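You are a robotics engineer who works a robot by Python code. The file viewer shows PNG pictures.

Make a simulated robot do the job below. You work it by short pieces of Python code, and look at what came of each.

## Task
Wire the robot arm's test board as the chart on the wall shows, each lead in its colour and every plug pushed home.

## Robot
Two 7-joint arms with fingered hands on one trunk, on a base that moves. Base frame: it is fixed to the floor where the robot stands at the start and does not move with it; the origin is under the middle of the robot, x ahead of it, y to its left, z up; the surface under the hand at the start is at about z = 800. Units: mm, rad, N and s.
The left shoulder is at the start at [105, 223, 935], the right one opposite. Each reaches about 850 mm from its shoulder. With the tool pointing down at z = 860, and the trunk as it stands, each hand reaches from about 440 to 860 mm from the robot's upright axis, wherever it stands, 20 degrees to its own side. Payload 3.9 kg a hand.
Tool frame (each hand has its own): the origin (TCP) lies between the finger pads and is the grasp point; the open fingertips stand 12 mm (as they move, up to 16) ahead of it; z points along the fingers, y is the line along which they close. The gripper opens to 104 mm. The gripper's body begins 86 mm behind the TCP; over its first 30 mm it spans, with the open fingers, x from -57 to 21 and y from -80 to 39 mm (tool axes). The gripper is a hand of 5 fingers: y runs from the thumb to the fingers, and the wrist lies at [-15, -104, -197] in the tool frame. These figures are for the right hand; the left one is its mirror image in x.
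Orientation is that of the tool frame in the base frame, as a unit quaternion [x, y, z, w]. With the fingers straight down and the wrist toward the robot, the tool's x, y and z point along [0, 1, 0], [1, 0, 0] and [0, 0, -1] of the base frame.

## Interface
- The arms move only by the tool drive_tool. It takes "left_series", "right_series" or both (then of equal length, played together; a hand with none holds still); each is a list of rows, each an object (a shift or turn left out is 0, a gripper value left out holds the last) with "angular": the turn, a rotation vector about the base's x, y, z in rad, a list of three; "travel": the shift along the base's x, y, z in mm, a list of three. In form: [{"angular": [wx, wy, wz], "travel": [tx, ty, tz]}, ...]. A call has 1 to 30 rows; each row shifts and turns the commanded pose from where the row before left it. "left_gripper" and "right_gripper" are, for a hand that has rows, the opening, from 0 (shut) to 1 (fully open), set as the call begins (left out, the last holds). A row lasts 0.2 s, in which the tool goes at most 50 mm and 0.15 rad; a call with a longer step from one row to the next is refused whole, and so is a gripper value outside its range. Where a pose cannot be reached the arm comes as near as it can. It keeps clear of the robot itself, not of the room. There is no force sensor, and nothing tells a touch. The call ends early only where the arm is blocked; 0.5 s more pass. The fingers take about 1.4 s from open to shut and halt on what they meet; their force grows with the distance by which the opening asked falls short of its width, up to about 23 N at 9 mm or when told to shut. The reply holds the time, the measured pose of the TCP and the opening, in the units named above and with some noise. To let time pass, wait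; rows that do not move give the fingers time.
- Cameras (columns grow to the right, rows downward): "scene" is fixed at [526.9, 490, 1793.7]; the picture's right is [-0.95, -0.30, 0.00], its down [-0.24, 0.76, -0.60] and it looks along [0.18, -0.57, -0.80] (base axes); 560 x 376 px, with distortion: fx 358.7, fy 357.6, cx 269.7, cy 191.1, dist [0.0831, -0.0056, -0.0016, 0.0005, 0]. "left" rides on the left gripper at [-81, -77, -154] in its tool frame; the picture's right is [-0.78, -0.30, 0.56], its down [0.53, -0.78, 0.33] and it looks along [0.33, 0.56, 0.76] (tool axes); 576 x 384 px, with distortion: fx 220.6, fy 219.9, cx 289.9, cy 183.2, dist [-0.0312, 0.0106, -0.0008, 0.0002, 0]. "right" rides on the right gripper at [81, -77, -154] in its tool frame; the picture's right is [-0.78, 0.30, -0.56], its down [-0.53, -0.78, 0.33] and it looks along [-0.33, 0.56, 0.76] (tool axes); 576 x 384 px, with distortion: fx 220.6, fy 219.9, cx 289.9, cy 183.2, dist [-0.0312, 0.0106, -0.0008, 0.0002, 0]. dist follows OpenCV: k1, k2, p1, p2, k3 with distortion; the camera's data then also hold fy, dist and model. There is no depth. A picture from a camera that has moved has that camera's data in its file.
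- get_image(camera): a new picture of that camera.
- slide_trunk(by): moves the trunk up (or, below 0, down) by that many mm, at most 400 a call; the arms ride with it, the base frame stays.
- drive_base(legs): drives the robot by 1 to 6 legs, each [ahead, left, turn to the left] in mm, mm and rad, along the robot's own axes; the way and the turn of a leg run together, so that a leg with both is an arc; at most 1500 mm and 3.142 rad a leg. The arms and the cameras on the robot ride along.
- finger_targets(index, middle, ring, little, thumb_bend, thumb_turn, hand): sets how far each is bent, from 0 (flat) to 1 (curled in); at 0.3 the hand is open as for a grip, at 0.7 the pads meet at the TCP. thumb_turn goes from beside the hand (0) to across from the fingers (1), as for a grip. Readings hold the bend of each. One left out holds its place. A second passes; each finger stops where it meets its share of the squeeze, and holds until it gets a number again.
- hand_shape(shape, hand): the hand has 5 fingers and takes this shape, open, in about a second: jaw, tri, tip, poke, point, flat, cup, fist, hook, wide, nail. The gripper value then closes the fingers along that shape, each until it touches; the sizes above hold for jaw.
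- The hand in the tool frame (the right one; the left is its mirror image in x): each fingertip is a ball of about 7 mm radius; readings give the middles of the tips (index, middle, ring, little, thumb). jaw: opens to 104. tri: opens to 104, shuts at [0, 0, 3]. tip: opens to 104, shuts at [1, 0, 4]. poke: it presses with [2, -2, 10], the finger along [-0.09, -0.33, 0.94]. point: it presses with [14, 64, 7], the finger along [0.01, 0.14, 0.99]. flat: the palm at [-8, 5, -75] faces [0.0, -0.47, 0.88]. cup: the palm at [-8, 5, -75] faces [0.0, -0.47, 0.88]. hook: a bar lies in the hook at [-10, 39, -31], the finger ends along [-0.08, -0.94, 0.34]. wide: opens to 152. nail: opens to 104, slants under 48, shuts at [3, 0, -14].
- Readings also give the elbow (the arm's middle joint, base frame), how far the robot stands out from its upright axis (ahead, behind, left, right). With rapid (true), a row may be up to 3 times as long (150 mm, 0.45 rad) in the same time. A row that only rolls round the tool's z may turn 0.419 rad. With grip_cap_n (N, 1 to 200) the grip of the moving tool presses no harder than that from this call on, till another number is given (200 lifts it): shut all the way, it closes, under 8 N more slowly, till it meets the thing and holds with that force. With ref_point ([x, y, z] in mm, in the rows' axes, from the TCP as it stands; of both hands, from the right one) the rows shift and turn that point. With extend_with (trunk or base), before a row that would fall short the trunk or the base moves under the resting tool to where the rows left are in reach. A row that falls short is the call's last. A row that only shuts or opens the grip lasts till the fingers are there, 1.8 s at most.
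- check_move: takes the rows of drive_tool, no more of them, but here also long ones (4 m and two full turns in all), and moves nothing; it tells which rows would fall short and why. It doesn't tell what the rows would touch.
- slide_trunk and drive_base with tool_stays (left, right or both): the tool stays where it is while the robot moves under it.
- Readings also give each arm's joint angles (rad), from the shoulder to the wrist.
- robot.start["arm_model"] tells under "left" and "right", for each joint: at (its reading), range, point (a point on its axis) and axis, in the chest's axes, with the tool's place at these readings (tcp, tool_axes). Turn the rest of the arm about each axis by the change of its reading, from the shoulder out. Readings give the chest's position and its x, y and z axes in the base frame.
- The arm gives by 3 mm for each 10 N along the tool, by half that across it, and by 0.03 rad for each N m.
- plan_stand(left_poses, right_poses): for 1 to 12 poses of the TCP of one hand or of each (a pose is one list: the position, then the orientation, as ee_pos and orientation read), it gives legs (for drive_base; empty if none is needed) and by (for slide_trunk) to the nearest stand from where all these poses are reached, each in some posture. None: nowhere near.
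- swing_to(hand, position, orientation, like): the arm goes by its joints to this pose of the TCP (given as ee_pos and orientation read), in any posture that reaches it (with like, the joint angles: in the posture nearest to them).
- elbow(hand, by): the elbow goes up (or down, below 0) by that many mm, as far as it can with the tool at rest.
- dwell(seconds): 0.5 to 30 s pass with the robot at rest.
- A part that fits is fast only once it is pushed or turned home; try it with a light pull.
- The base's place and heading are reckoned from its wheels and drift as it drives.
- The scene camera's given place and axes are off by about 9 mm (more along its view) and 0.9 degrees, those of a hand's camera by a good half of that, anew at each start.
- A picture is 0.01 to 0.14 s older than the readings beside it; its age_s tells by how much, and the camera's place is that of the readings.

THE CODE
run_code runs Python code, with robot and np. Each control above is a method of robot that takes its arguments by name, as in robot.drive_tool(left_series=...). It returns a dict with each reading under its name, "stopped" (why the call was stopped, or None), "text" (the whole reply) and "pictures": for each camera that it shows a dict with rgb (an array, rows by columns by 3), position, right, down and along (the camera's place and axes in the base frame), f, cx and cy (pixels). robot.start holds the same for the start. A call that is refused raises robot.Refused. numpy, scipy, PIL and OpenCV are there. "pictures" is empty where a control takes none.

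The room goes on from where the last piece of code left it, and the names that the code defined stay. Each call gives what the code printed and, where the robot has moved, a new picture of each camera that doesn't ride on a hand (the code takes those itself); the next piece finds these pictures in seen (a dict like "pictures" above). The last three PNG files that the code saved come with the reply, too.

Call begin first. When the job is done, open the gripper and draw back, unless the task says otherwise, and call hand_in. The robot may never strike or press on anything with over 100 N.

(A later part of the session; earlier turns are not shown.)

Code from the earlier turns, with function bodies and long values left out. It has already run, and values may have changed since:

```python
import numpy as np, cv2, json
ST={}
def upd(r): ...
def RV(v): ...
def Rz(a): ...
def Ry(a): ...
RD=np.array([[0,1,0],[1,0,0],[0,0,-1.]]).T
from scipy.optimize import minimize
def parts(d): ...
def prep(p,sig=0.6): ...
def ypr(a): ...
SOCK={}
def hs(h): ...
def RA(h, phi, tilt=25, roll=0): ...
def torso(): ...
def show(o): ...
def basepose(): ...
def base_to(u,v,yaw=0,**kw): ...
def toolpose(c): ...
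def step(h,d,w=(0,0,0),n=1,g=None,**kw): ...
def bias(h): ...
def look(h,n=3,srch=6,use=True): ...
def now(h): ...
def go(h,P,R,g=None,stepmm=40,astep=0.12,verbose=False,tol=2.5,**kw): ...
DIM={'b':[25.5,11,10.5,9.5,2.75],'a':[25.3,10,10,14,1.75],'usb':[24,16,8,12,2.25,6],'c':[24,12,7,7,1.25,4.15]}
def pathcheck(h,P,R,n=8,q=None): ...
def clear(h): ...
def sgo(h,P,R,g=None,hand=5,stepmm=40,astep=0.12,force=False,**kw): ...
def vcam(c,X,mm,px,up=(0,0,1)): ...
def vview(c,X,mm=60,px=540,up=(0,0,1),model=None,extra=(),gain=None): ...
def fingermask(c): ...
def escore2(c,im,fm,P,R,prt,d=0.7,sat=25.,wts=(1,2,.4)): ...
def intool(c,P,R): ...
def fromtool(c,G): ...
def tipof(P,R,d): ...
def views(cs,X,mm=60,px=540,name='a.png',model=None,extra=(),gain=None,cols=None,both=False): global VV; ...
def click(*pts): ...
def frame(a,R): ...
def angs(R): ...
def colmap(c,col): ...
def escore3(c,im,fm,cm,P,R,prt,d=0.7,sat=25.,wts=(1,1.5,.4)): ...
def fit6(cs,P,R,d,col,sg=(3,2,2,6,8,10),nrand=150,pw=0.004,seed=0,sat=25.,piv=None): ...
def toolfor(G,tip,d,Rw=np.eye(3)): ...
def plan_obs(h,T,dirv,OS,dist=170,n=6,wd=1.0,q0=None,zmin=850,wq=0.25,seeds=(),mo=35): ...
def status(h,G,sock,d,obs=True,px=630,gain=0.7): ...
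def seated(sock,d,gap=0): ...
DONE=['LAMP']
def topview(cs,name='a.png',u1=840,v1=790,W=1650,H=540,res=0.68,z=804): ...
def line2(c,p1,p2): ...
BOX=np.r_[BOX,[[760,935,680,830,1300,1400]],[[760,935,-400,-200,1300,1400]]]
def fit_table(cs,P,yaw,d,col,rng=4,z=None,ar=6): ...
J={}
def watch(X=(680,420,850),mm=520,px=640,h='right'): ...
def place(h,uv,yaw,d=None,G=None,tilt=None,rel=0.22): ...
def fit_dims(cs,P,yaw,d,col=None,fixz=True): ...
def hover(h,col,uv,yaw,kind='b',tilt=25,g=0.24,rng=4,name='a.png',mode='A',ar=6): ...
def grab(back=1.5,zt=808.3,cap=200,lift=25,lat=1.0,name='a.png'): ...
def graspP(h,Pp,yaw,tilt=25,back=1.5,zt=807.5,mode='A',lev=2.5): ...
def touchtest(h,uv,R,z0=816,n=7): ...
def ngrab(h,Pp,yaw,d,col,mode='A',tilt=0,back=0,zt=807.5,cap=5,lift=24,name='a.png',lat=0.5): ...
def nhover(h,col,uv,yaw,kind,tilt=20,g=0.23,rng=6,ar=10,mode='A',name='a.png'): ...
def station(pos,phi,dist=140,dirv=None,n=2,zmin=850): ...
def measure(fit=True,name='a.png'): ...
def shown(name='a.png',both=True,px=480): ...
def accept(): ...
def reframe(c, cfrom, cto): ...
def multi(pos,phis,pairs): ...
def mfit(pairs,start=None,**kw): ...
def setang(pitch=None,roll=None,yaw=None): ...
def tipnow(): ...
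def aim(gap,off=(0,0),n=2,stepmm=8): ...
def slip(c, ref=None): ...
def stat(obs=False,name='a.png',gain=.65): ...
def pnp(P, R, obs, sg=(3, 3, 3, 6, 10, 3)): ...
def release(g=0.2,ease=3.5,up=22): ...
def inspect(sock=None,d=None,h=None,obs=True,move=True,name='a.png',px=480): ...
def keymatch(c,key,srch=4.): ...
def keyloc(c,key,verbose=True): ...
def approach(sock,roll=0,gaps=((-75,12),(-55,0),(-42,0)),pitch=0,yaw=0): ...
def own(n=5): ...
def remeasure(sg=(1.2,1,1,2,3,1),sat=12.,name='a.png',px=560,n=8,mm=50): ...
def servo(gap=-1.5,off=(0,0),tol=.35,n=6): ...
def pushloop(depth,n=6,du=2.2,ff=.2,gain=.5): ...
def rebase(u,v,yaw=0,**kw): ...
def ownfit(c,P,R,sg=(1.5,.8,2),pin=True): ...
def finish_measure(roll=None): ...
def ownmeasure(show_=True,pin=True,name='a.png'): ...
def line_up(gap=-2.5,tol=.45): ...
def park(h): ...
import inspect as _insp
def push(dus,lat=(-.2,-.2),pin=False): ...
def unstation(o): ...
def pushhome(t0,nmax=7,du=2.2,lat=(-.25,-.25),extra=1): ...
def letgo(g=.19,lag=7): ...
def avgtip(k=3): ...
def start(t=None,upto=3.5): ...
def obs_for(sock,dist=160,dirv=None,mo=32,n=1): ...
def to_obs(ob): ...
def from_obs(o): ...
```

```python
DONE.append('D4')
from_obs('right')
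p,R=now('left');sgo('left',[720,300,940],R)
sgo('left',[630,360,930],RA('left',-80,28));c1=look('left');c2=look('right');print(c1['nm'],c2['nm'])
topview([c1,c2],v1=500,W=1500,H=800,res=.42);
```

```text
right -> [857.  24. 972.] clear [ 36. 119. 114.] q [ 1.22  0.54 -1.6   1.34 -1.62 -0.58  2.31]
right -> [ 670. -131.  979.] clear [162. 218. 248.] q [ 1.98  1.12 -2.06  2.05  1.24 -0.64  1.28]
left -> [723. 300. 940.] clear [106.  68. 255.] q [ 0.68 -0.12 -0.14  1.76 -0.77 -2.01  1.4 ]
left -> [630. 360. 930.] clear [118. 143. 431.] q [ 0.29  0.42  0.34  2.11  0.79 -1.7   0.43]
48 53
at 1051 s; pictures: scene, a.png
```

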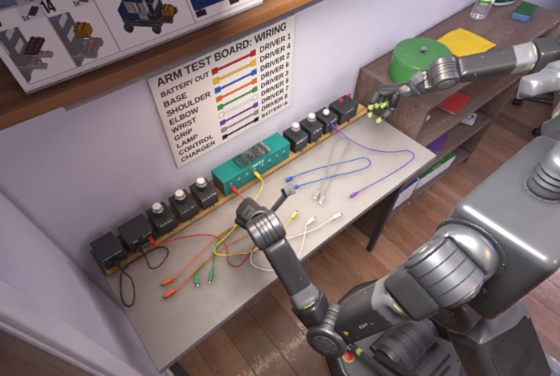

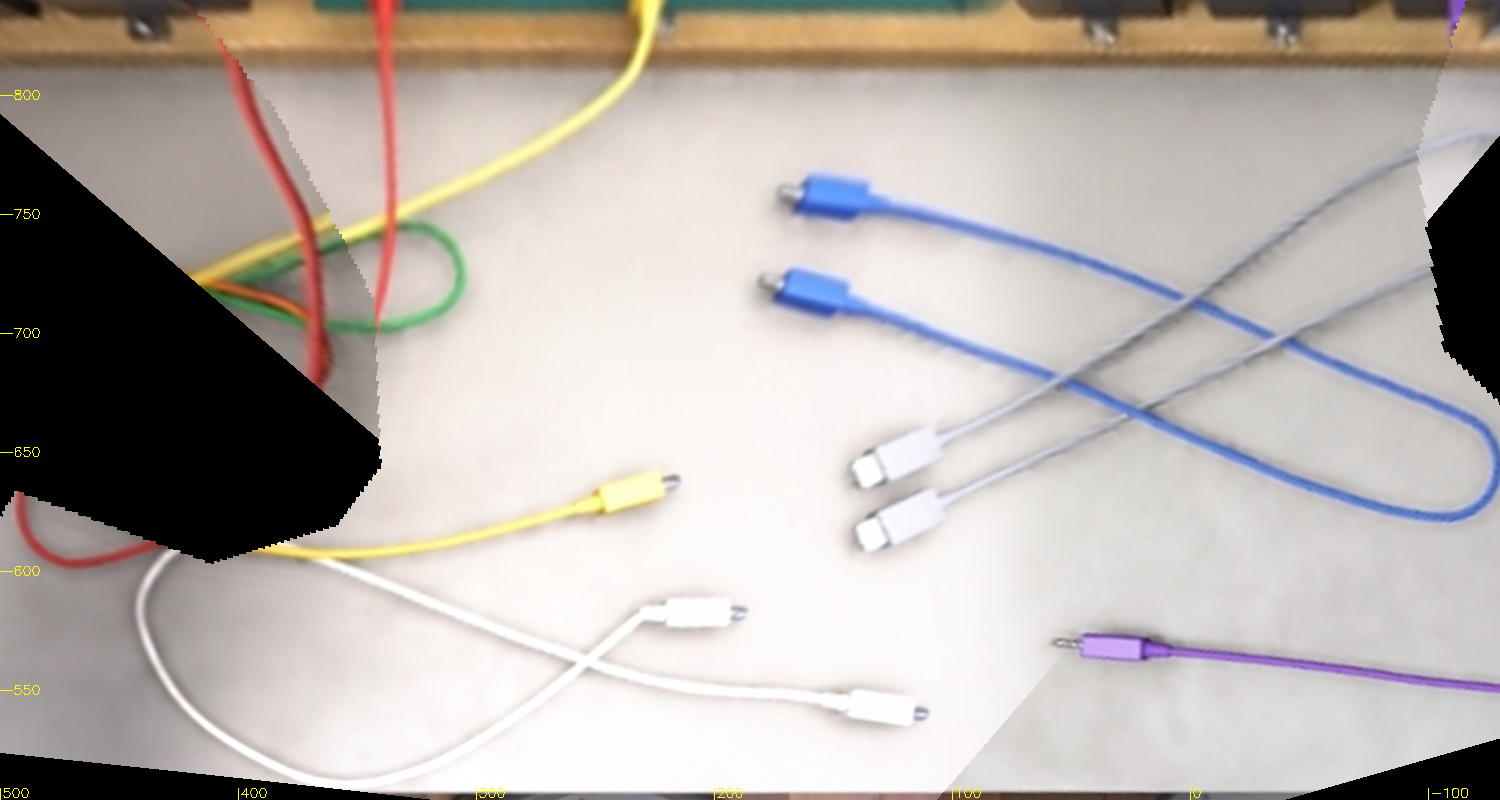

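```python
print(BOX)
BOX0=BOX.copy()
def addboxes():
    global BOX
    BOX=np.r_[BOX0,[[778,826,SOCK[s][1]-6,SOCK[s][1]+6,800,852] for s in DONE]]
addboxes()
hover('left','yellow',(633.4,235.5),-75,rng=5)
```

```text
[[  495.    935.   -325.    780.    770.    800. ]
 [  806.    935.   -300.    780.    800.    814. ]
 [  825.6   905.     88.    367.    814.    888. ]
 [  840.    900.    170.    290.    888.    905. ]
 [  825.6   905.   -257.    770.    814.    875. ]
 [  842.    885.   -240.     62.    875.    912. ]
 [  842.    885.    400.    595.    875.    912. ]
 [  930.   1200.  -2000.   2000.      0.   3000. ]
 [-1500.   1200.    815.   1200.      0.   3000. ]
 [  300.    450.    755.    830.    990.   1050. ]
 [  480.    935.  -1300.   -345.      0.    830. ]
 [  640.    900.   -700.   -420.    830.    960. ]
 [  695.    935.   -500.    830.   1395.   1800. ]
 [  760.    935.    680.    830.   1300.   1400. ]
 [  760.    935.   -400.   -200.   1300.   1400. ]]
left -> [625. 277. 875.] clear [ 64. 139. 344.] q [ 0.13  0.24  0.09  2.25  0.4  -1.53  0.55]
plug [632.5 237. ] yaw -72.1 score 0.46
matches 55 47 bias [-0.8 -0.4  0.6] clear [ 28. 125. 347.]
at 1053 s; pictures: scene, a.png
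```

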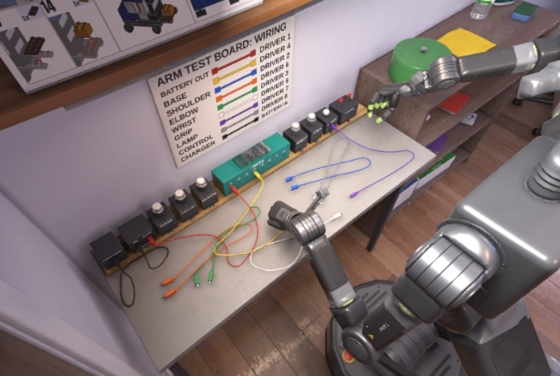

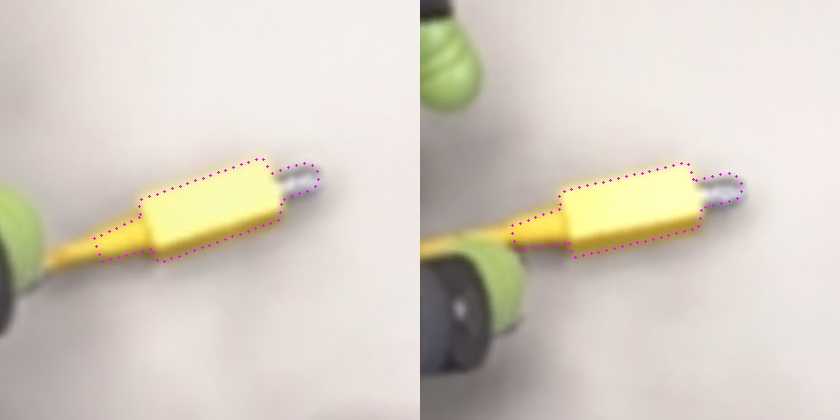

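```python
grab(back=2.5,zt=808.8,name='b.png')
assert ST['left_width']>3
station((660,290,885),-85,zmin=865)
```

```text
tips [[650.3, 245.9, 812.4], [613.4, 234.3, 811.4]]
width 6.2 [-1.4, 8.2, 3.1] [-1.1, -12.0, 2.7]
left -> [662. 294. 892.] clear [ 82. 128. 371.] q [ 0.28  0.42  0.07  2.06  0.68 -1.48  0.46]
cost 0.2 D 141 env 30 oth 37 q [ 1.52  0.03 -1.94  1.31  0.16 -0.36  0.77] P [758. 247. 891.] cam [591. 163. 925.] uv [252. 104.]
right -> [759. 247. 890.] clear [ 32. 187.  38.] q [ 1.59  0.   -2.05  1.32  0.02 -0.37  1.01]
matches 19 25 width 4.6
fit6 d [ 1.5 -0.3 -0.3 -7.9 -0.7  7. ] scores [0.417 0.416 0.41 ]
tip [659.83 267.68 883.76] [-92.6  -0.8   7.2]
at 1069 s; pictures: scene, b.png, a.png
```

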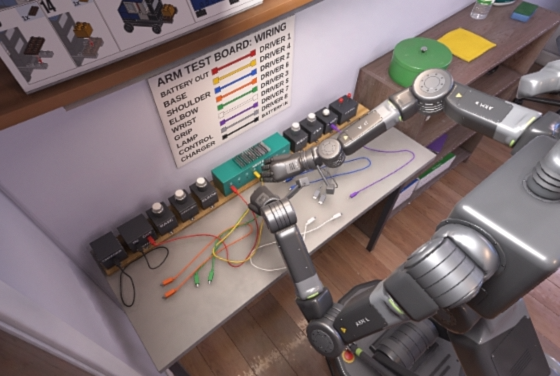

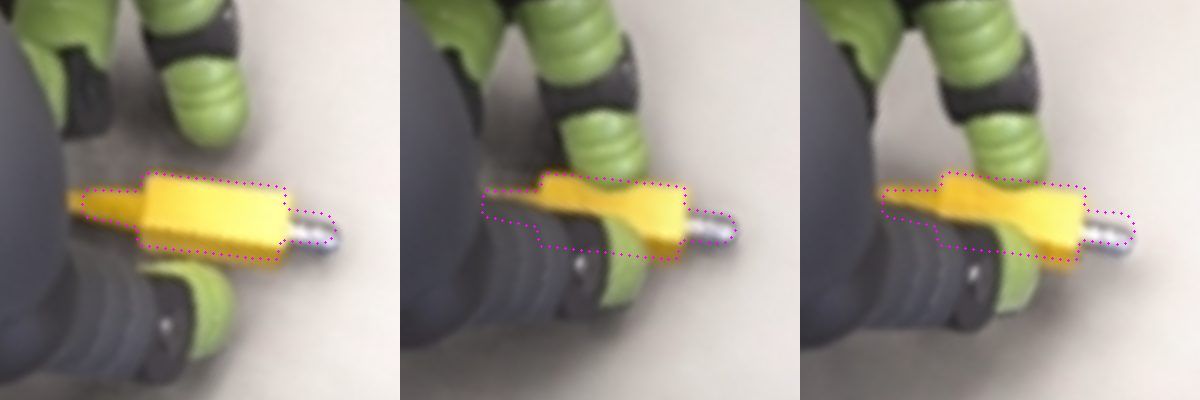

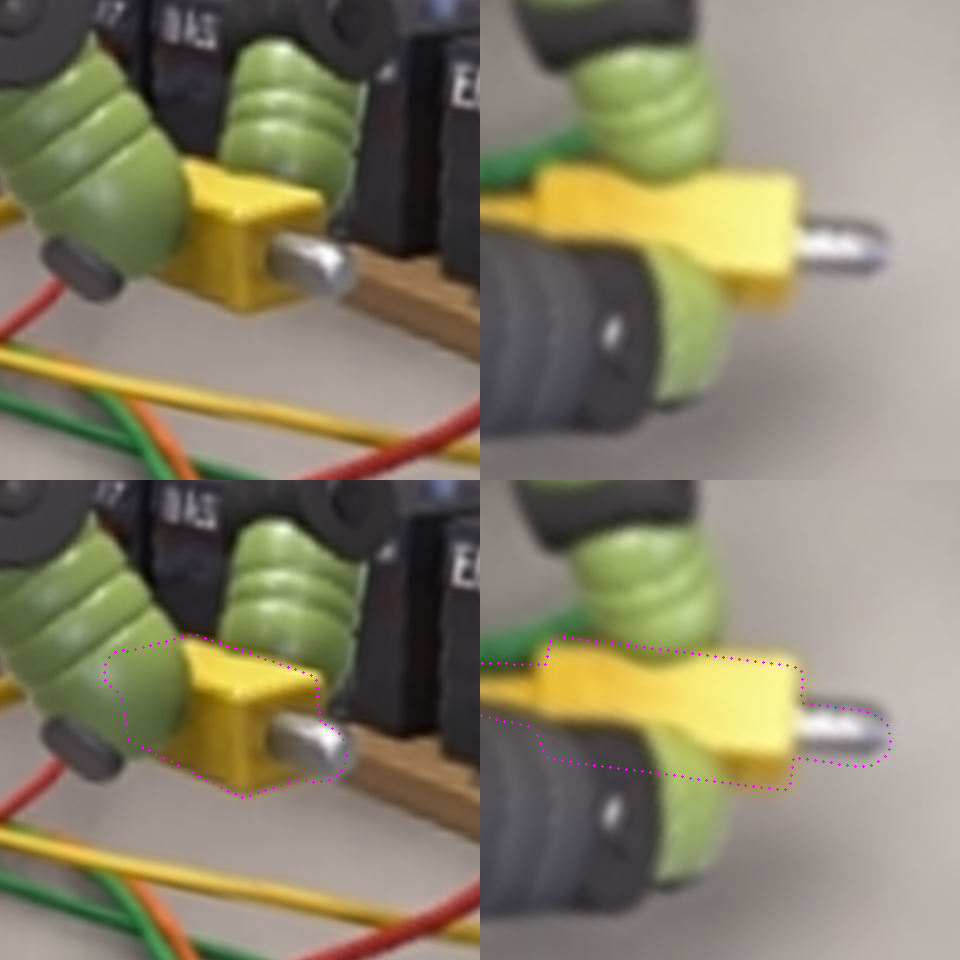

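```python
setang(yaw=-88.5,roll=4);finish_measure();shown('b.png',both=False)
unstation('right')
G=J['G'];R=Rz(-40)@G[1].T;sgo('left',np.array([690,470,900])-R@G[0],R,stepmm=20,astep=.1)
approach('BASE');line_up()
```

```text
fit6 d [ 0.2  1.   0.2 -1.1  0.9  1. ] scores [0.412 0.412 0.412]
ownfit [ 0.04  1.05 -1.2 ] [-90.6   0.7   5. ]
right -> [760. 136. 949.] clear [ 77. 191. 157.] q [ 1.78  0.33 -2.08  1.64  0.04 -0.32  1.01]
right -> [ 670. -131.  981.] clear [152. 220. 371.] q [ 2.02  1.1  -2.12  2.04  1.25 -0.61  1.28]
left -> [685. 475. 910.] clear [ 99. 131. 478.] q [ 0.35  0.43  0.26  1.96  0.2  -1.62  0.95]
left -> [722. 576. 866.] clear [ 55.  93. 469.] q [ 0.53  0.35  0.22  1.56 -0.32 -1.59  1.43]
gap -75 matches 18 bias [-1.7 -1.1  1.5]
gap -55 matches 12 bias [-2.3 -0.9  0.4]
gap -42 matches 0 bias None
tip [-8.9  0.5 -1.4]
tip [-8.66  0.27 -1.14] [ 0.2 -0.6 -0.1] moved [ 0.36 -0.05  0.39] key [-0.  -0.3  0.4] nm 0 tips u [-34.6 -30.9] w 6.7
tip [-2.12 -0.47 -0.24] [ 0.2 -0.5 -0. ] moved [-0.06 -0.67 -0.02] key [-0.   0.3 -0. ] nm 0 tips u [-28.  -24.3] w 6.8
tip [-1.77  1.08 -0.15] [ 1.  -0.8 -0.1] moved [-0.    0.08  0.86] key [-0.   0.4  0.2] nm 0 tips u [-27.7 -24. ] w 6.8
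tip [-3.11 -0.49  0.14] [ 0.9 -0.7 -0. ] moved [ 0.02 -0.16 -0.12] key [-0.   0.3  0.3] nm 0 tips u [-29.  -25.4] w 6.8
tip [-3.14 -0.12  0.42] [ 1.9 -1.1  0. ] moved [-0.11 -0.31  1.08] key [-0.   0.3  0.3] nm 0 tips u [-29.  -25.3] w 6.8
at 1091 s; pictures: scene, b.png, a.png
```

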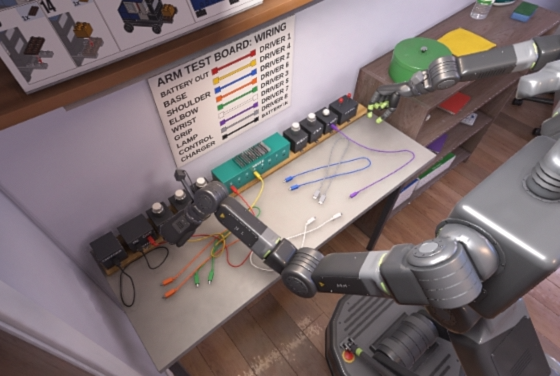

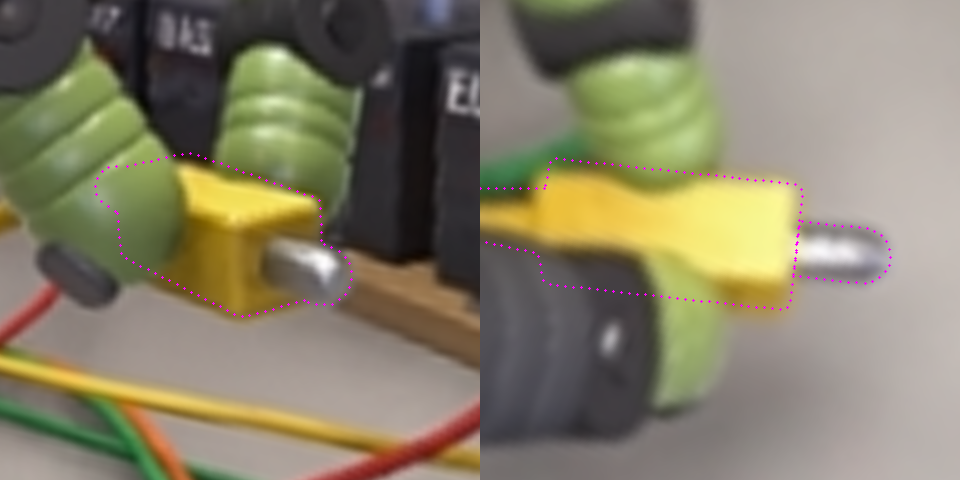

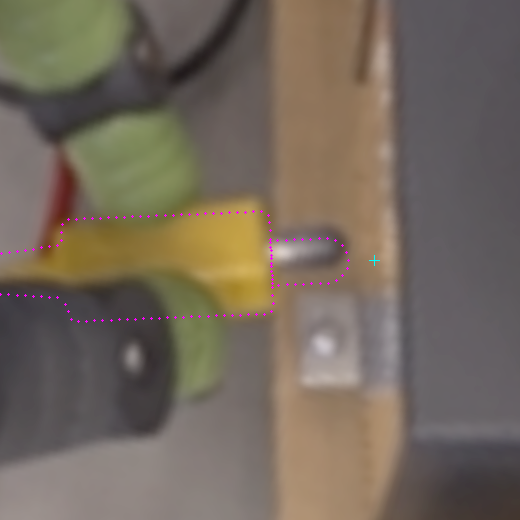

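```python
def ownfit(c,P,R,sg=(1.5,1.2,3.5),pin=True):
    d=J['d'];prt=parts(d);fm=fingermask(c);cm=colmap(c,J['col']);im=prep(c);v=c['position']-P;v/=np.linalg.norm(v)
    a=R[:,0]-v*(R[:,0]@v);a/=np.linalg.norm(a);b=np.cross(v,a);sg=np.array(sg)
    def ps(x): y=x*sg;return P+R[:,0]*y[0]+b*y[1],RV(v*np.radians(y[2]))@R
    f=lambda x:-escore3(c,im,fm,cm,*ps(x),prt,wts=(1,1.5 if pin else 0,.4),sat=18.)+.004*x@x
    xs=sorted([np.array([i,j,k]) for i in np.arange(-1.5,1.1,.5) for j in(-1,-.5,0,.5,1) for k in(-1.5,-.75,0,.75,1.5)],key=f)
    o=min([minimize(f,x,method='Nelder-Mead',options=dict(initial_simplex=np.r_[[x],x+np.eye(3)*.3],xatol=.02,fatol=1e-4)) for x in xs[:2]],key=lambda o:o.fun);J['of']=(o.x*sg).round(2);return ps(o.x)
t=ownmeasure()
c=J['cH'];cm=colmap(c,'yellow');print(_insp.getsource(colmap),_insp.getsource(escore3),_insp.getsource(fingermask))
views([c],SOCK['BASE']+[-14,0,0],mm=50,px=700,model=(J['Pf'],J['Rf'],J['d'],(255,0,255)),extra=[SOCK['BASE']],both=True,cols=2)
```

```text
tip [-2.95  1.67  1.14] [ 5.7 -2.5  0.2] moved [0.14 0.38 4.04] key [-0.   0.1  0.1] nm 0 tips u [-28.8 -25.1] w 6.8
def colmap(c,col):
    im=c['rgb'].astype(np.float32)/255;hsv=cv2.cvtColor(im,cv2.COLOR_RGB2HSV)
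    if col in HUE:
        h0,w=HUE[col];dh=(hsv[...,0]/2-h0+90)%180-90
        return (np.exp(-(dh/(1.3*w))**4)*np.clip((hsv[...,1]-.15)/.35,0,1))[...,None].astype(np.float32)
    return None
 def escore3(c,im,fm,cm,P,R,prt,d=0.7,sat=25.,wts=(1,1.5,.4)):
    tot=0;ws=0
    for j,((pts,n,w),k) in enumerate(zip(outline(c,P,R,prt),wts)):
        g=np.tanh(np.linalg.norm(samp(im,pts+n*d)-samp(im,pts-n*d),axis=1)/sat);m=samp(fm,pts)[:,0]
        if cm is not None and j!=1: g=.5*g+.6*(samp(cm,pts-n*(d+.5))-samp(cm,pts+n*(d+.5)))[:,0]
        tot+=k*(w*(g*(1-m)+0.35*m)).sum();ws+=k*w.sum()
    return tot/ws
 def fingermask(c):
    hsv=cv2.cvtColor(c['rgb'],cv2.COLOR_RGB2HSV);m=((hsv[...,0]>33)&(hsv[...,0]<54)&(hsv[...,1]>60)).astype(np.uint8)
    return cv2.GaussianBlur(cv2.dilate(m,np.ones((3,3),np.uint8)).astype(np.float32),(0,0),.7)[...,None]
at 1091 s; pictures: a.png
```

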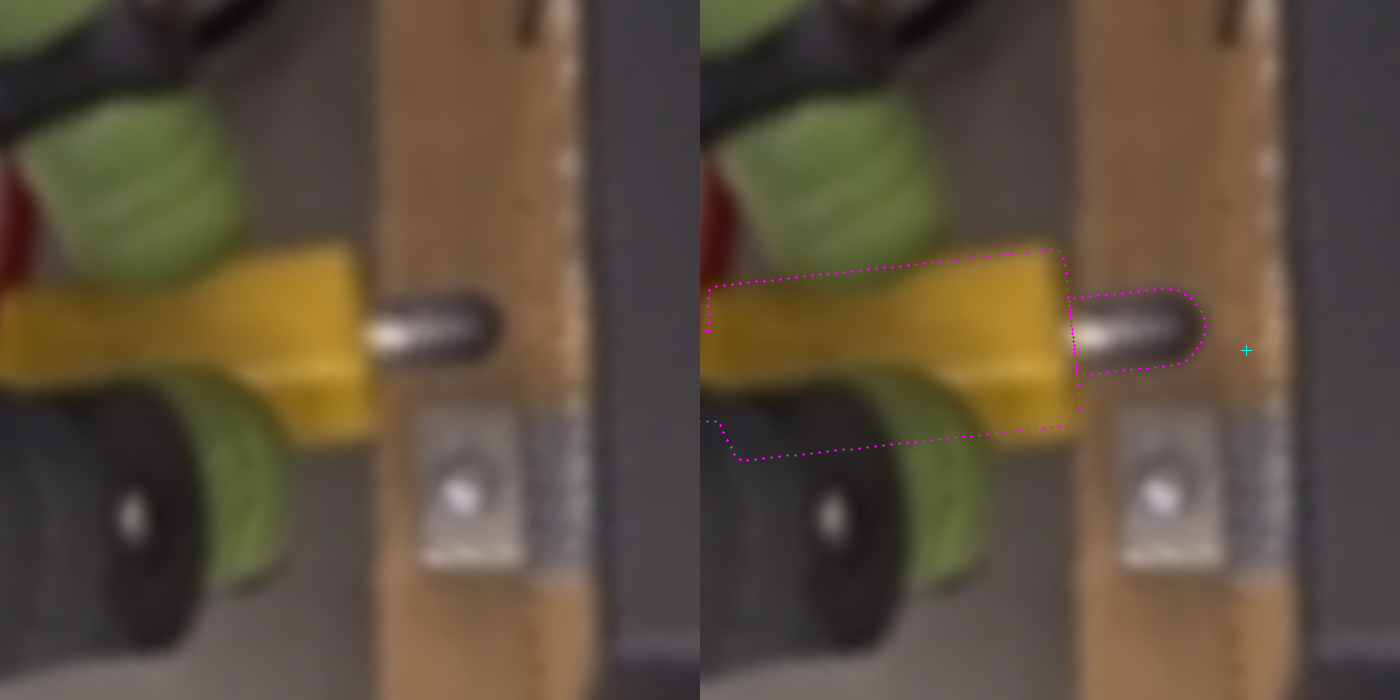

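```python
def ownfit(c,P,R,sg=(1.5,1.2,3.5),pin=True):
    d=J['d'];prt=parts(d);fm=fingermask(c);cm=colmap(c,J['col']);im=prep(c);sg=np.array(sg)
    def ps(x): y=x*sg;return P+R[:,0]*y[0]+R[:,1]*y[1],R@Rz(y[2])
    f=lambda x:-escore3(c,im,fm,cm,*ps(x),prt,wts=(1,1.5 if pin else 0,.4),sat=18.)+.004*x@x
    xs=sorted([np.array([i,j,k]) for i in np.arange(-1.5,1.1,.5) for j in(-1,-.5,0,.5,1) for k in(-1.5,-.75,0,.75,1.5)],key=f)
    o=min([minimize(f,x,method='Nelder-Mead',options=dict(initial_simplex=np.r_[[x],x+np.eye(3)*.3],xatol=.02,fatol=1e-4)) for x in xs[:2]],key=lambda o:o.fun);J['of']=(o.x*sg).round(2);return ps(o.x)
J['Pf']=J['Pf']+[0,-.13,.3];J['Rf']=ypr([6.8,0,0]);accept();ownmeasure();accept()
line_up()
```

```text
tip [-3.01  1.98  0.44] [ 6.7  0.  -0. ] moved [ 0.01  0.03 -0.1 ] key [-0.   0.   0.1] nm 0 tips u [-28.8 -25.1] w 6.8
tip [-8.4  0.8  0.6]
tip [-8.31  0.42  0.31] [ 0.5 -0.2  0.4] moved [ 0.11 -0.03  0.39] key [-0.  -0.4 -0.5] nm 0 tips u [-33.2 -31.9] w 6.8
tip [-1.67  0.8  -0.62] [ 0.4 -0.2  0.3] moved [-0.21  0.23 -0.04] key [-0.   0.2  0.2] nm 0 tips u [-26.3 -25.1] w 6.8
tip [-2.8   0.48  0.05] [ 2.1 -0.2  0.3] moved [-0.22  0.18  1.73] key [-0.   0.3 -0.1] nm 0 tips u [-27.2 -26. ] w 6.8
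tip [-2.78  0.62  0.06] [ 2.4 -0.2  0.3] moved [0.01 0.02 0.24] key [-0.   0.3 -0. ] nm 0 tips u [-25.7 -26. ] w 7.5
tip [-2.45 -0.96 -0.17] [ 1.6 -0.1  0.3] moved [-0.15 -0.32 -0.89] key [-0.   0.4  0. ] nm 0 tips u [-26.5 -26. ] w 8.1
tip [-3.38  0.47  0.39] [ 4.8 -0.2  0.3] moved [-0.43 -0.17  3.29] key [ 0.   0.1 -0. ] nm 0 tips u [-28.8 -26.5] w 8.1
at 1097 s; pictures: scene, a.png
```

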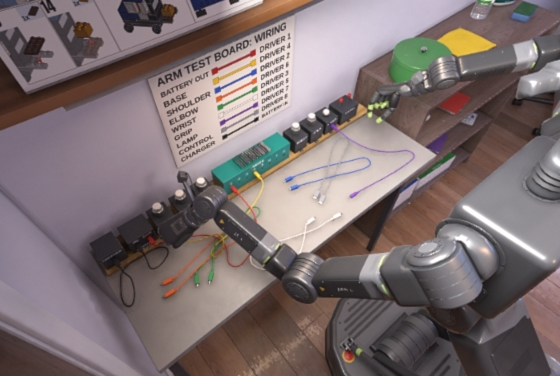

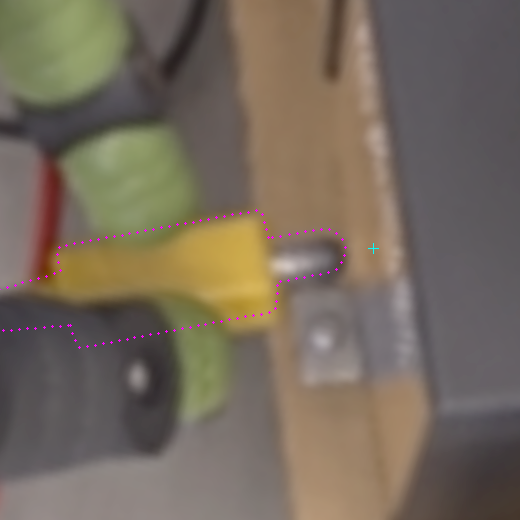

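```python
step('left',[2.6,-.1,-.3],n=3);upd(robot.dwell(seconds=.5));ownmeasure();accept()
t=push([2,2.2],lat=(0,0))
```

```text
tip [0.56 0.52 0.16] [ 3.5 -0.1  0.4] moved [ 0.15 -0.22 -1.36] key [-0.  -0.1 -0.1] nm 0 tips u [-25.1 -22.8] w 8.1
tip [ 0.66 -0.53 -0.27] [ 0.5 -0.1  0.3] moved [-0.23 -0.05 -2.85] key [-0.  -0.2 -0.5] nm 0 tips u [-24.6 -24.1] w 7.8
tip [ 2.26 -1.07  0.42] [-1.3 -0.2  0.3] moved [-0.44  0.47 -2.01] key [-0.   0.   0.4] nm 0 tips u [-21.3 -21.6] w 5.9
at 1101 s; pictures: scene, a.png
```

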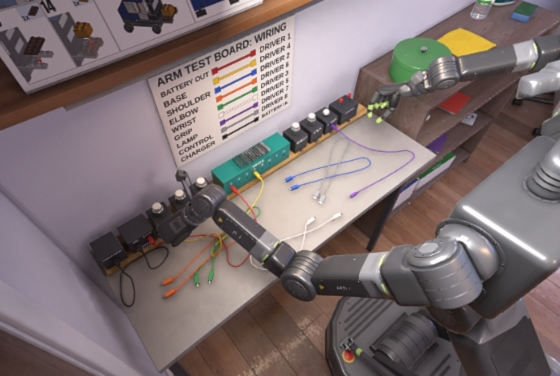

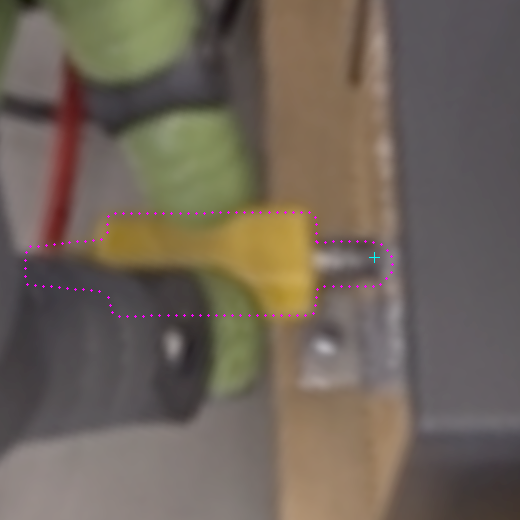

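```python
t=pushhome(4.8,nmax=7)
```

```text
tip [ 3.8  -1.26 -0.01] [-2.3 -0.1  0.4] moved [-0.21 -0.02 -0.96] key [-0.   0.2  0.4] nm 0 tips u [-19.6 -19.9] w 5.7
tip [ 4.98 -1.02 -0.39] [-2.5 -0.1  0.4] moved [-0.48  0.11 -0.22] key [-0.  -0.7  0.1] nm 0 tips u [-17.9 -19.3] w 5.7
tip [ 5.58 -1.58  0.19] [-2.5 -0.   0.3] moved [-0.14 -0.01 -0.08] key [-0.   0.6 -0.1] nm 0 tips u [-17.9 -18.6] w 5.6
tip [ 7.29 -1.77  0.49] [-2.9  0.1  0.3] moved [-0.27  0.02 -0.53] key [-0.  -0.1  0. ] nm 0 tips u [-15.9 -16.6] w 5.6
tip [10.9  -1.02 -0.12] [-0.8 -0.   0.4] moved [1.28 0.18 2.19] key [-0.  -0.2 -0.9] nm 0 tips u [-13.6 -12.6] w 5.7
tip [10.56 -1.08 -0.14] [-2.6 -0.1  0.5] moved [-0.99  0.07 -1.83] key [-0.  -0.3  0. ] nm 0 tips u [-12.9 -13.3] w 5.7
lag 7.4
at 1109 s; pictures: scene, a.png
```

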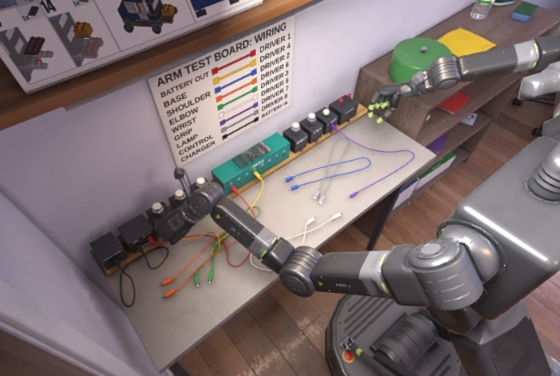

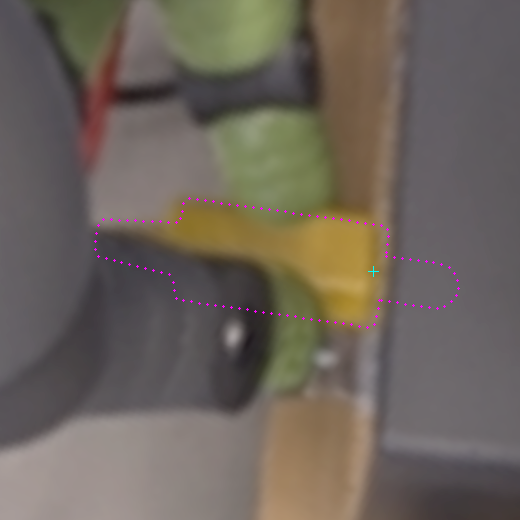

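```python
letgo(lag=7.4);cs=inspect(obs=False,name='b.png');DONE.append('BASE');addboxes()
p,R=now('left');sgo('left',[720,620,950],R);c0=look('left')
sgo('left',[640,690,950],RA('left',-60,28));c1=look('left');c2=look('right');print(c0['nm'],c1['nm'],c2['nm'])
topview([c0,c1,c2]);
```

```text
[0]
left -> [720. 620. 951.] clear [104. 106. 480.] q [ 0.67  0.48  0.28  1.56 -0.16 -1.67  1.19]
left -> [640. 690. 949.] clear [ 23.  22. 509.] q [ 0.48  0.83  0.66  1.25  0.89 -1.54  0.03]
15 23 55
at 1120 s; pictures: scene, b.png, a.png
```

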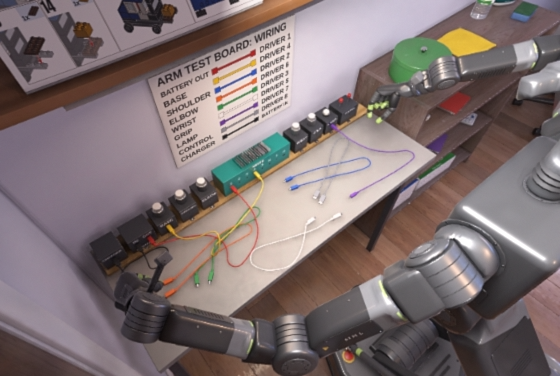

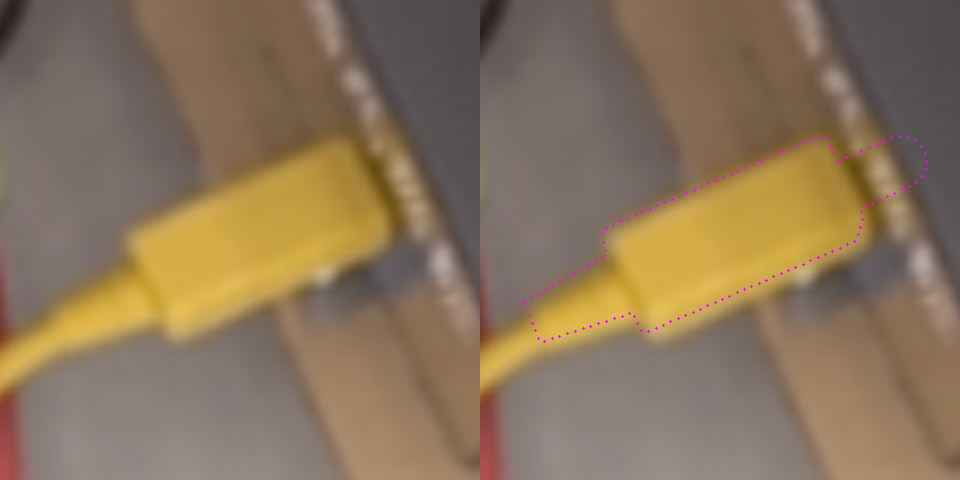

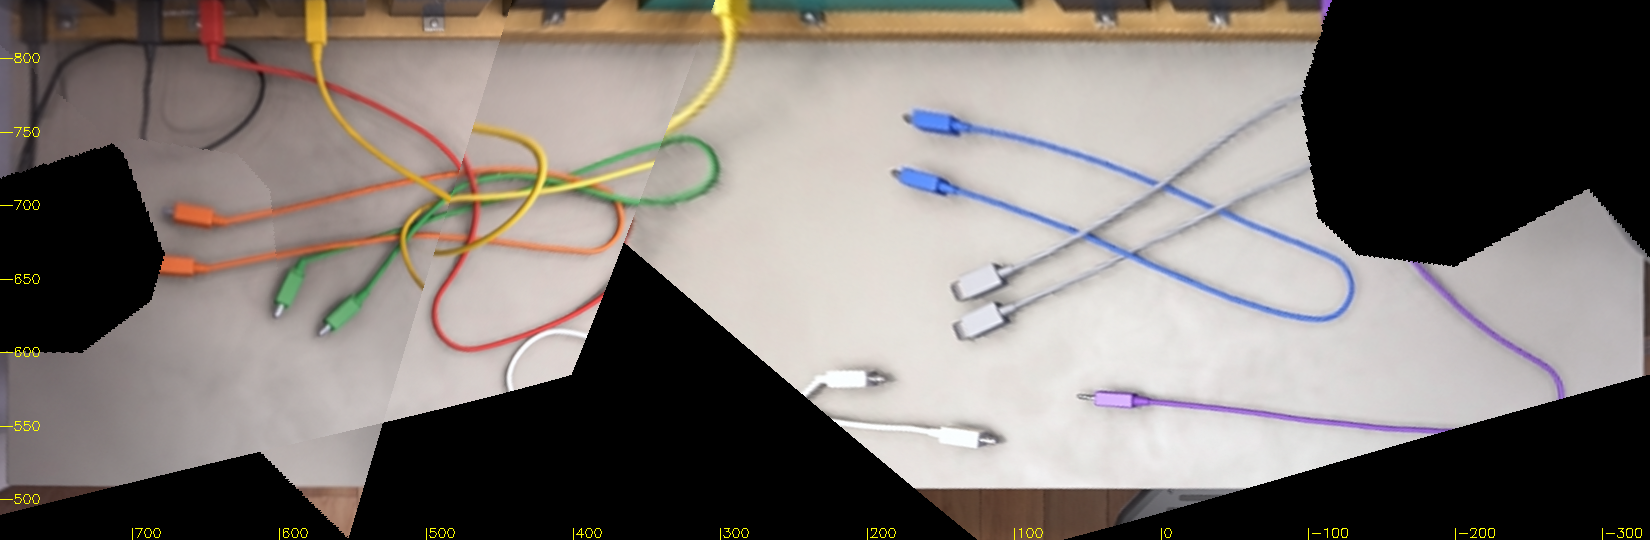

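```python
sgo('left',[660,470,970],RA('left',-80,28))
upd(robot.hand_shape(shape='point',hand='right'));print(ST['right_fingertips'])
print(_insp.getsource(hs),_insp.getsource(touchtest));print(RD)
cL=look('left',5);cR=look('right',5)
d=DIM['usb']
g1=fit_table([cL,cR],[648,123],112,d,'grey',4);g2=fit_table([cL,cR],[621,120],112,d,'grey',4)
views([cL,cR],[635,120,804],mm=120,px=600,model=(g2[0],Rz(g2[1]),d,(255,0,255)))
```

```text
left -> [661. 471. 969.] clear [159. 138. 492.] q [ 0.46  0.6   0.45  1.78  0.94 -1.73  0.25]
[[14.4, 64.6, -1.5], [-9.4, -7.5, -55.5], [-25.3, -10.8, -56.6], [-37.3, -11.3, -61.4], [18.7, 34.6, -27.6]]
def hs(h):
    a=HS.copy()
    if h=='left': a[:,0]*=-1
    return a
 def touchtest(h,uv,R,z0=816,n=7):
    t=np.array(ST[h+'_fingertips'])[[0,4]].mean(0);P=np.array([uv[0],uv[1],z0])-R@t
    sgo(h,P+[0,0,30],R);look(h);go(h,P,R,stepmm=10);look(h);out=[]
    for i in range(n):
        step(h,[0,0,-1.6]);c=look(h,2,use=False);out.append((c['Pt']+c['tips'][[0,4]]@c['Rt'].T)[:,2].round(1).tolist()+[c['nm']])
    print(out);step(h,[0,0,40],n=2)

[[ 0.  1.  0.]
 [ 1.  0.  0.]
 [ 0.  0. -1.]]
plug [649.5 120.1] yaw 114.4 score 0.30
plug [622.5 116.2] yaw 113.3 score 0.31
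at 1124 s; pictures: scene, a.png
```

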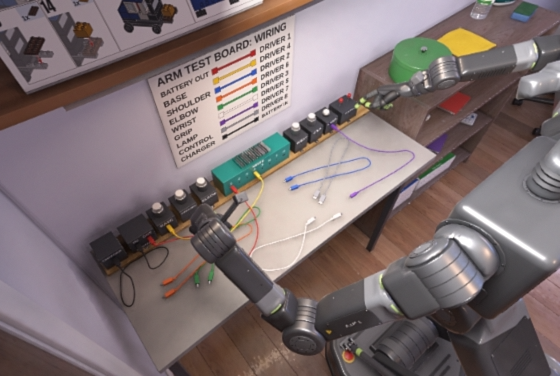

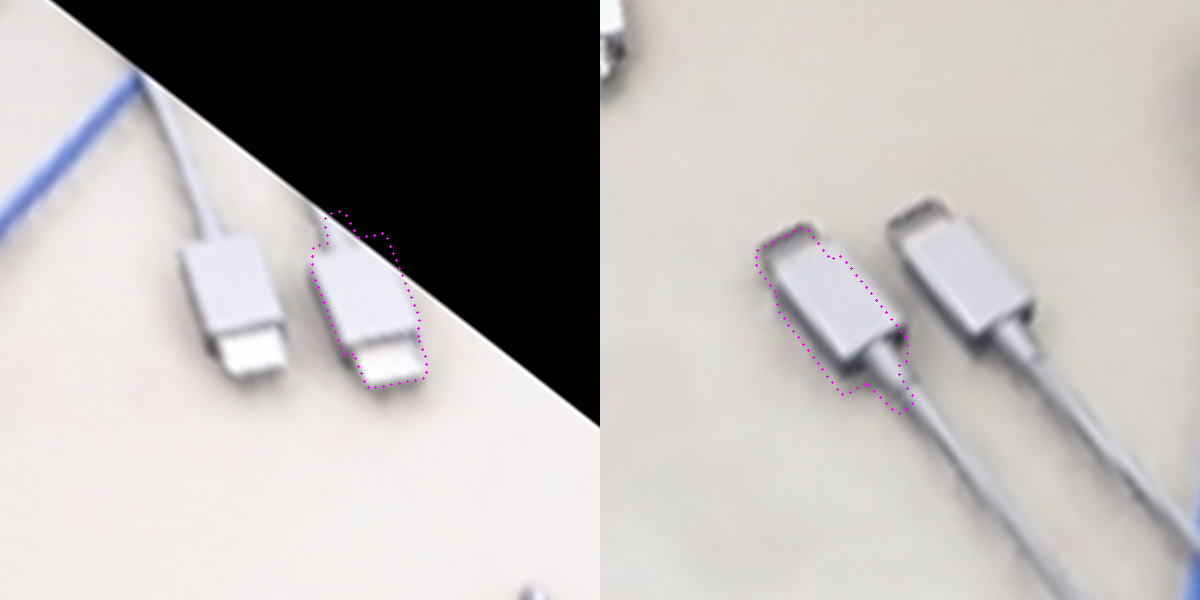

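```python
Rp=Rz(15)@Ry(-8)@RD;tp=np.array(ST['right_fingertips'][0]);X=np.array([621.,120,835])
print(pathcheck('right',X+[0,0,50]-Rp@tp,Rp))
sgo('right',X+[0,0,50]-Rp@tp,Rp);look('right');go('right',X+[0,0,-14]-Rp@tp,Rp,stepmm=15);cR=look('right',5);cL=look('left',5)
print(cR['nm'],cL['nm'],cR['Pt']+cR['Rt']@cR['tips'][0])
views([cL,cR],[621,120,808],mm=120,px=600,extra=[[621,120,808]])
```

```text
{'ik': np.float64(0.03158481621767069), 'hand': np.float64(62.24213974912561), 'arm': np.float64(200.2758319808164), 'oth': np.float64(191.62963581720572), 'q': array([ 1.627,  0.256, -1.971,  2.182,  0.555, -1.426,  1.891])}
right -> [564.  89. 875.] clear [ 64. 191. 191.] q [ 1.71  0.22 -2.04  2.19  0.58 -1.39  1.97]
37 58 [621.114 119.532 819.409]
at 1128 s; pictures: scene, a.png
```

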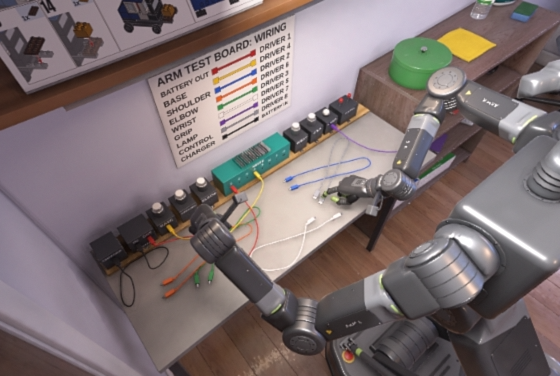

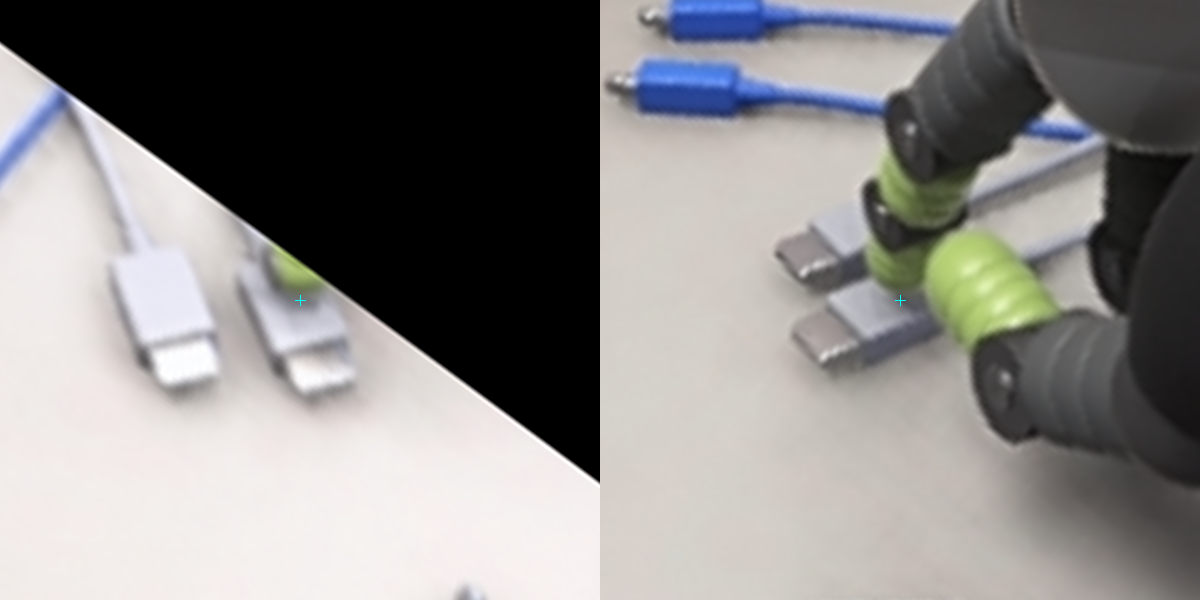

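```python
for i in range(4):
    step('right',[0,0,-1.5]);c=look('right',3,use=False);print((c['Pt']+c['Rt']@c['tips'][0]).round(1),c['tips'][0],c['nm'])
step('right',[-10,-3,0],n=5);cR=look('right',4,use=False);cL=look('left',4);print((cR['Pt']+cR['Rt']@cR['tips'][0]).round(1),cR['tips'][0])
views([cL,cR],[621,120,808],mm=120,px=600,extra=[[621,120,808]])
```

```text
[621.2 119.4 818.4] [14.2 63.  -0.2] 36
[621.1 119.  816.6] [14.2 63.  -0.2] 37
[621.1 119.  816.4] [14.2 63.  -0.2] 37
[620.8 119.5 814.5] [14.2 63.  -0.2] 36
[611.3 116.4 814.3] [13.5 62.9 -0.5]
at 1132 s; pictures: scene, a.png
```

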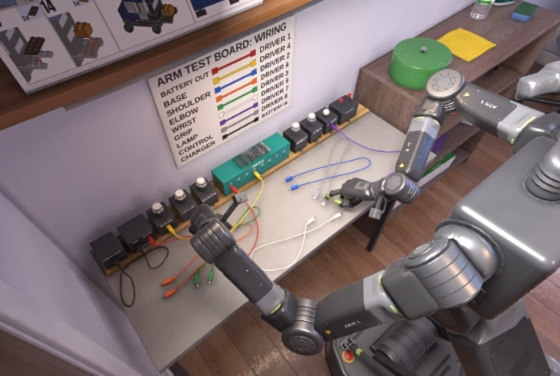

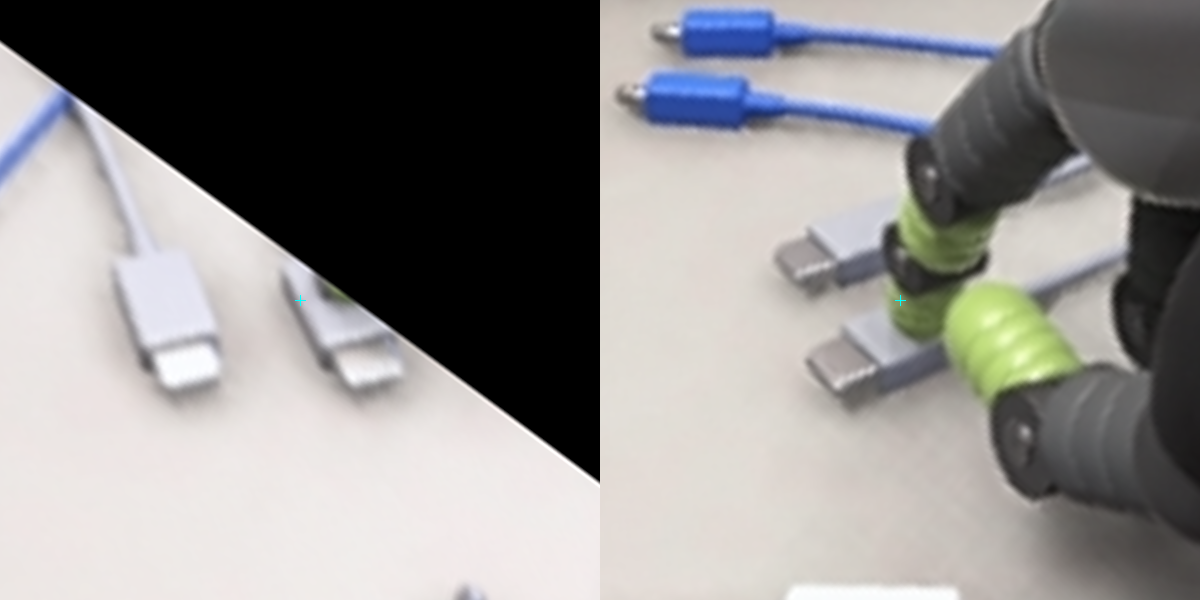

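```python
step('right',[-13,-5,0],n=6);step('right',[0,0,14],n=3)
tp=np.array(ST['right_fingertips'][0]);X=np.array([648.,123,828]);go('right',X-Rp@tp,Rp,stepmm=15);look('right');go('right',X+[0,0,-9]-Rp@tp,Rp,stepmm=4)
for i in range(5):
    c=look('right',3,use=False);t=c['Pt']+c['Rt']@c['tips'][0];print(t.round(1))
    if t[2]<815: break
    step('right',[0,0,-min(1.6,t[2]-814.2)])
step('right',[9,3,0],n=5);step('right',[0,0,50],n=4)
sgo('right',[620,20,930],RA('right',100,25));upd(robot.hand_shape(shape='nail',hand='right'))
cR=look('right',5);cL=look('left',4)
topview([cR],v1=300,u1=800,W=1400,H=1000,res=.28);
```

```text
[647.1 122.7 819.6]
[647.  122.6 819.7]
[646.9 121.8 817.7]
[646.2 123.3 814.8]
right -> [621.  19. 931.] clear [122. 230. 352.] q [ 1.74  0.76 -1.93  2.14  0.83 -0.77  1.7 ]
at 1144 s; pictures: scene, a.png
```

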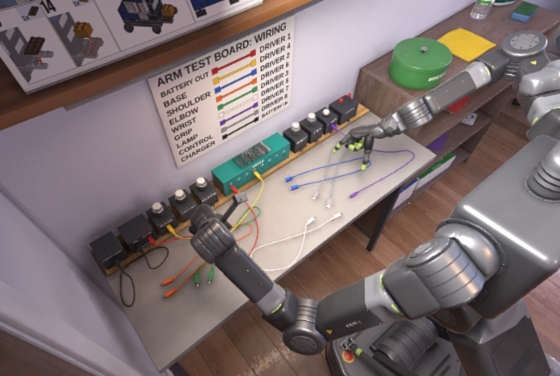

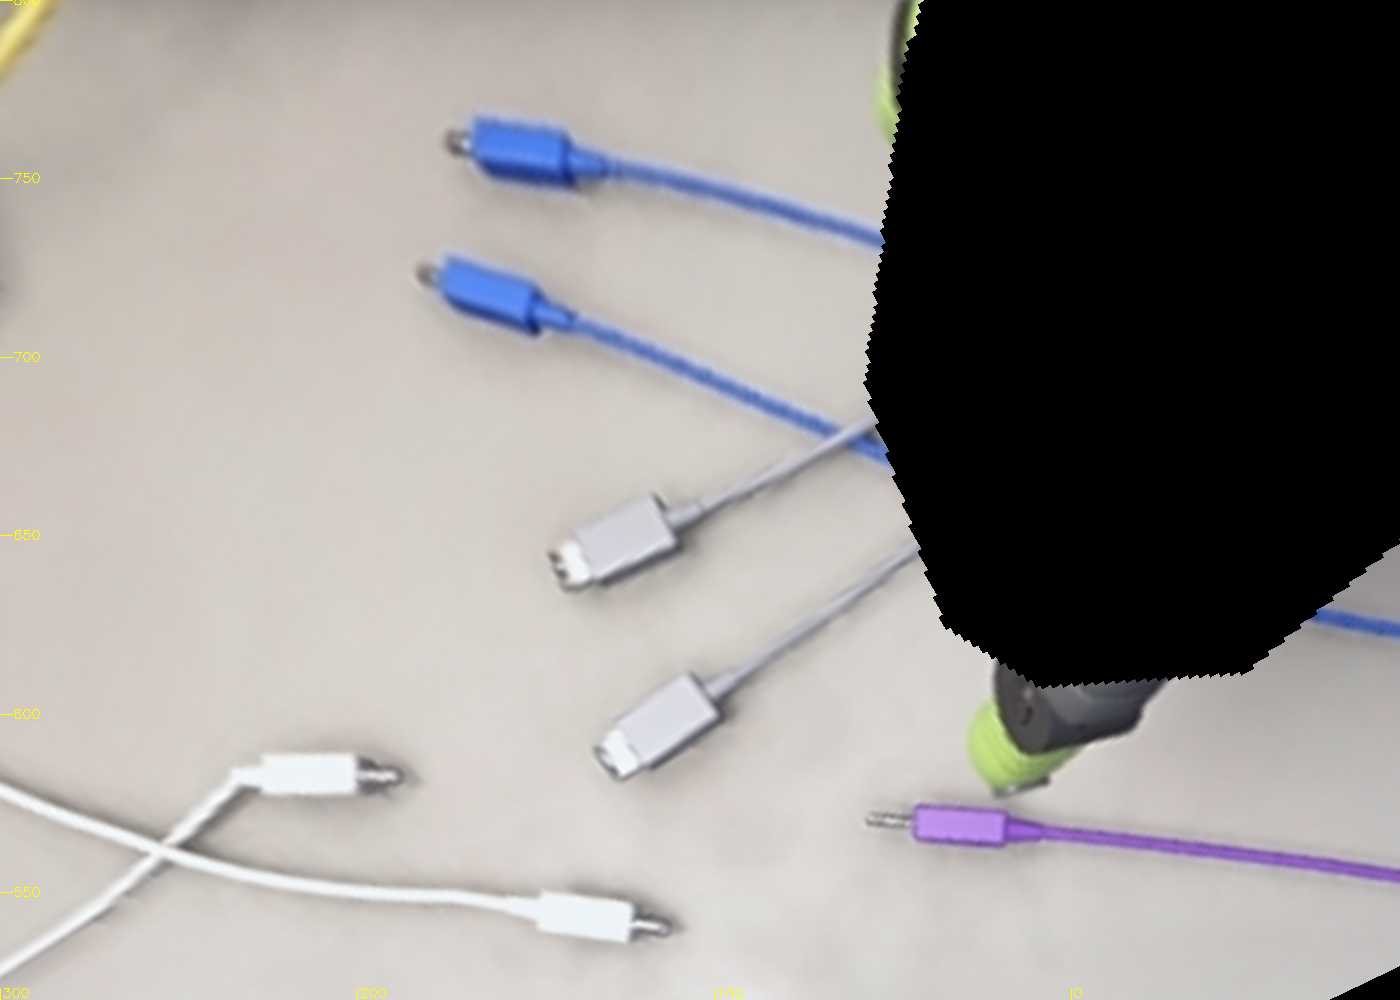

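```python
nhover('right','grey',(648,124),116,'usb',tilt=18,g=.26,rng=3,ar=4)
print(ST['right_fingertips'])
```

```text
right -> [672.  74. 865.] clear [ 57. 211. 345.] q [ 1.72  0.46 -2.05  1.76  1.   -0.53  1.34]
plug [651.2 123.7] yaw 115.7 score 0.30
matches 36 23 bias [ 0.3 -0.2 -0.2] clear [ 12. 180. 324.]
[[2.1, 20.8, -13.5], [-8.8, -2.6, -47.0], [-24.2, -8.1, -55.9], [-35.4, -8.6, -62.2], [1.9, -21.1, -14.6]]
at 1147 s; pictures: scene, a.png
```

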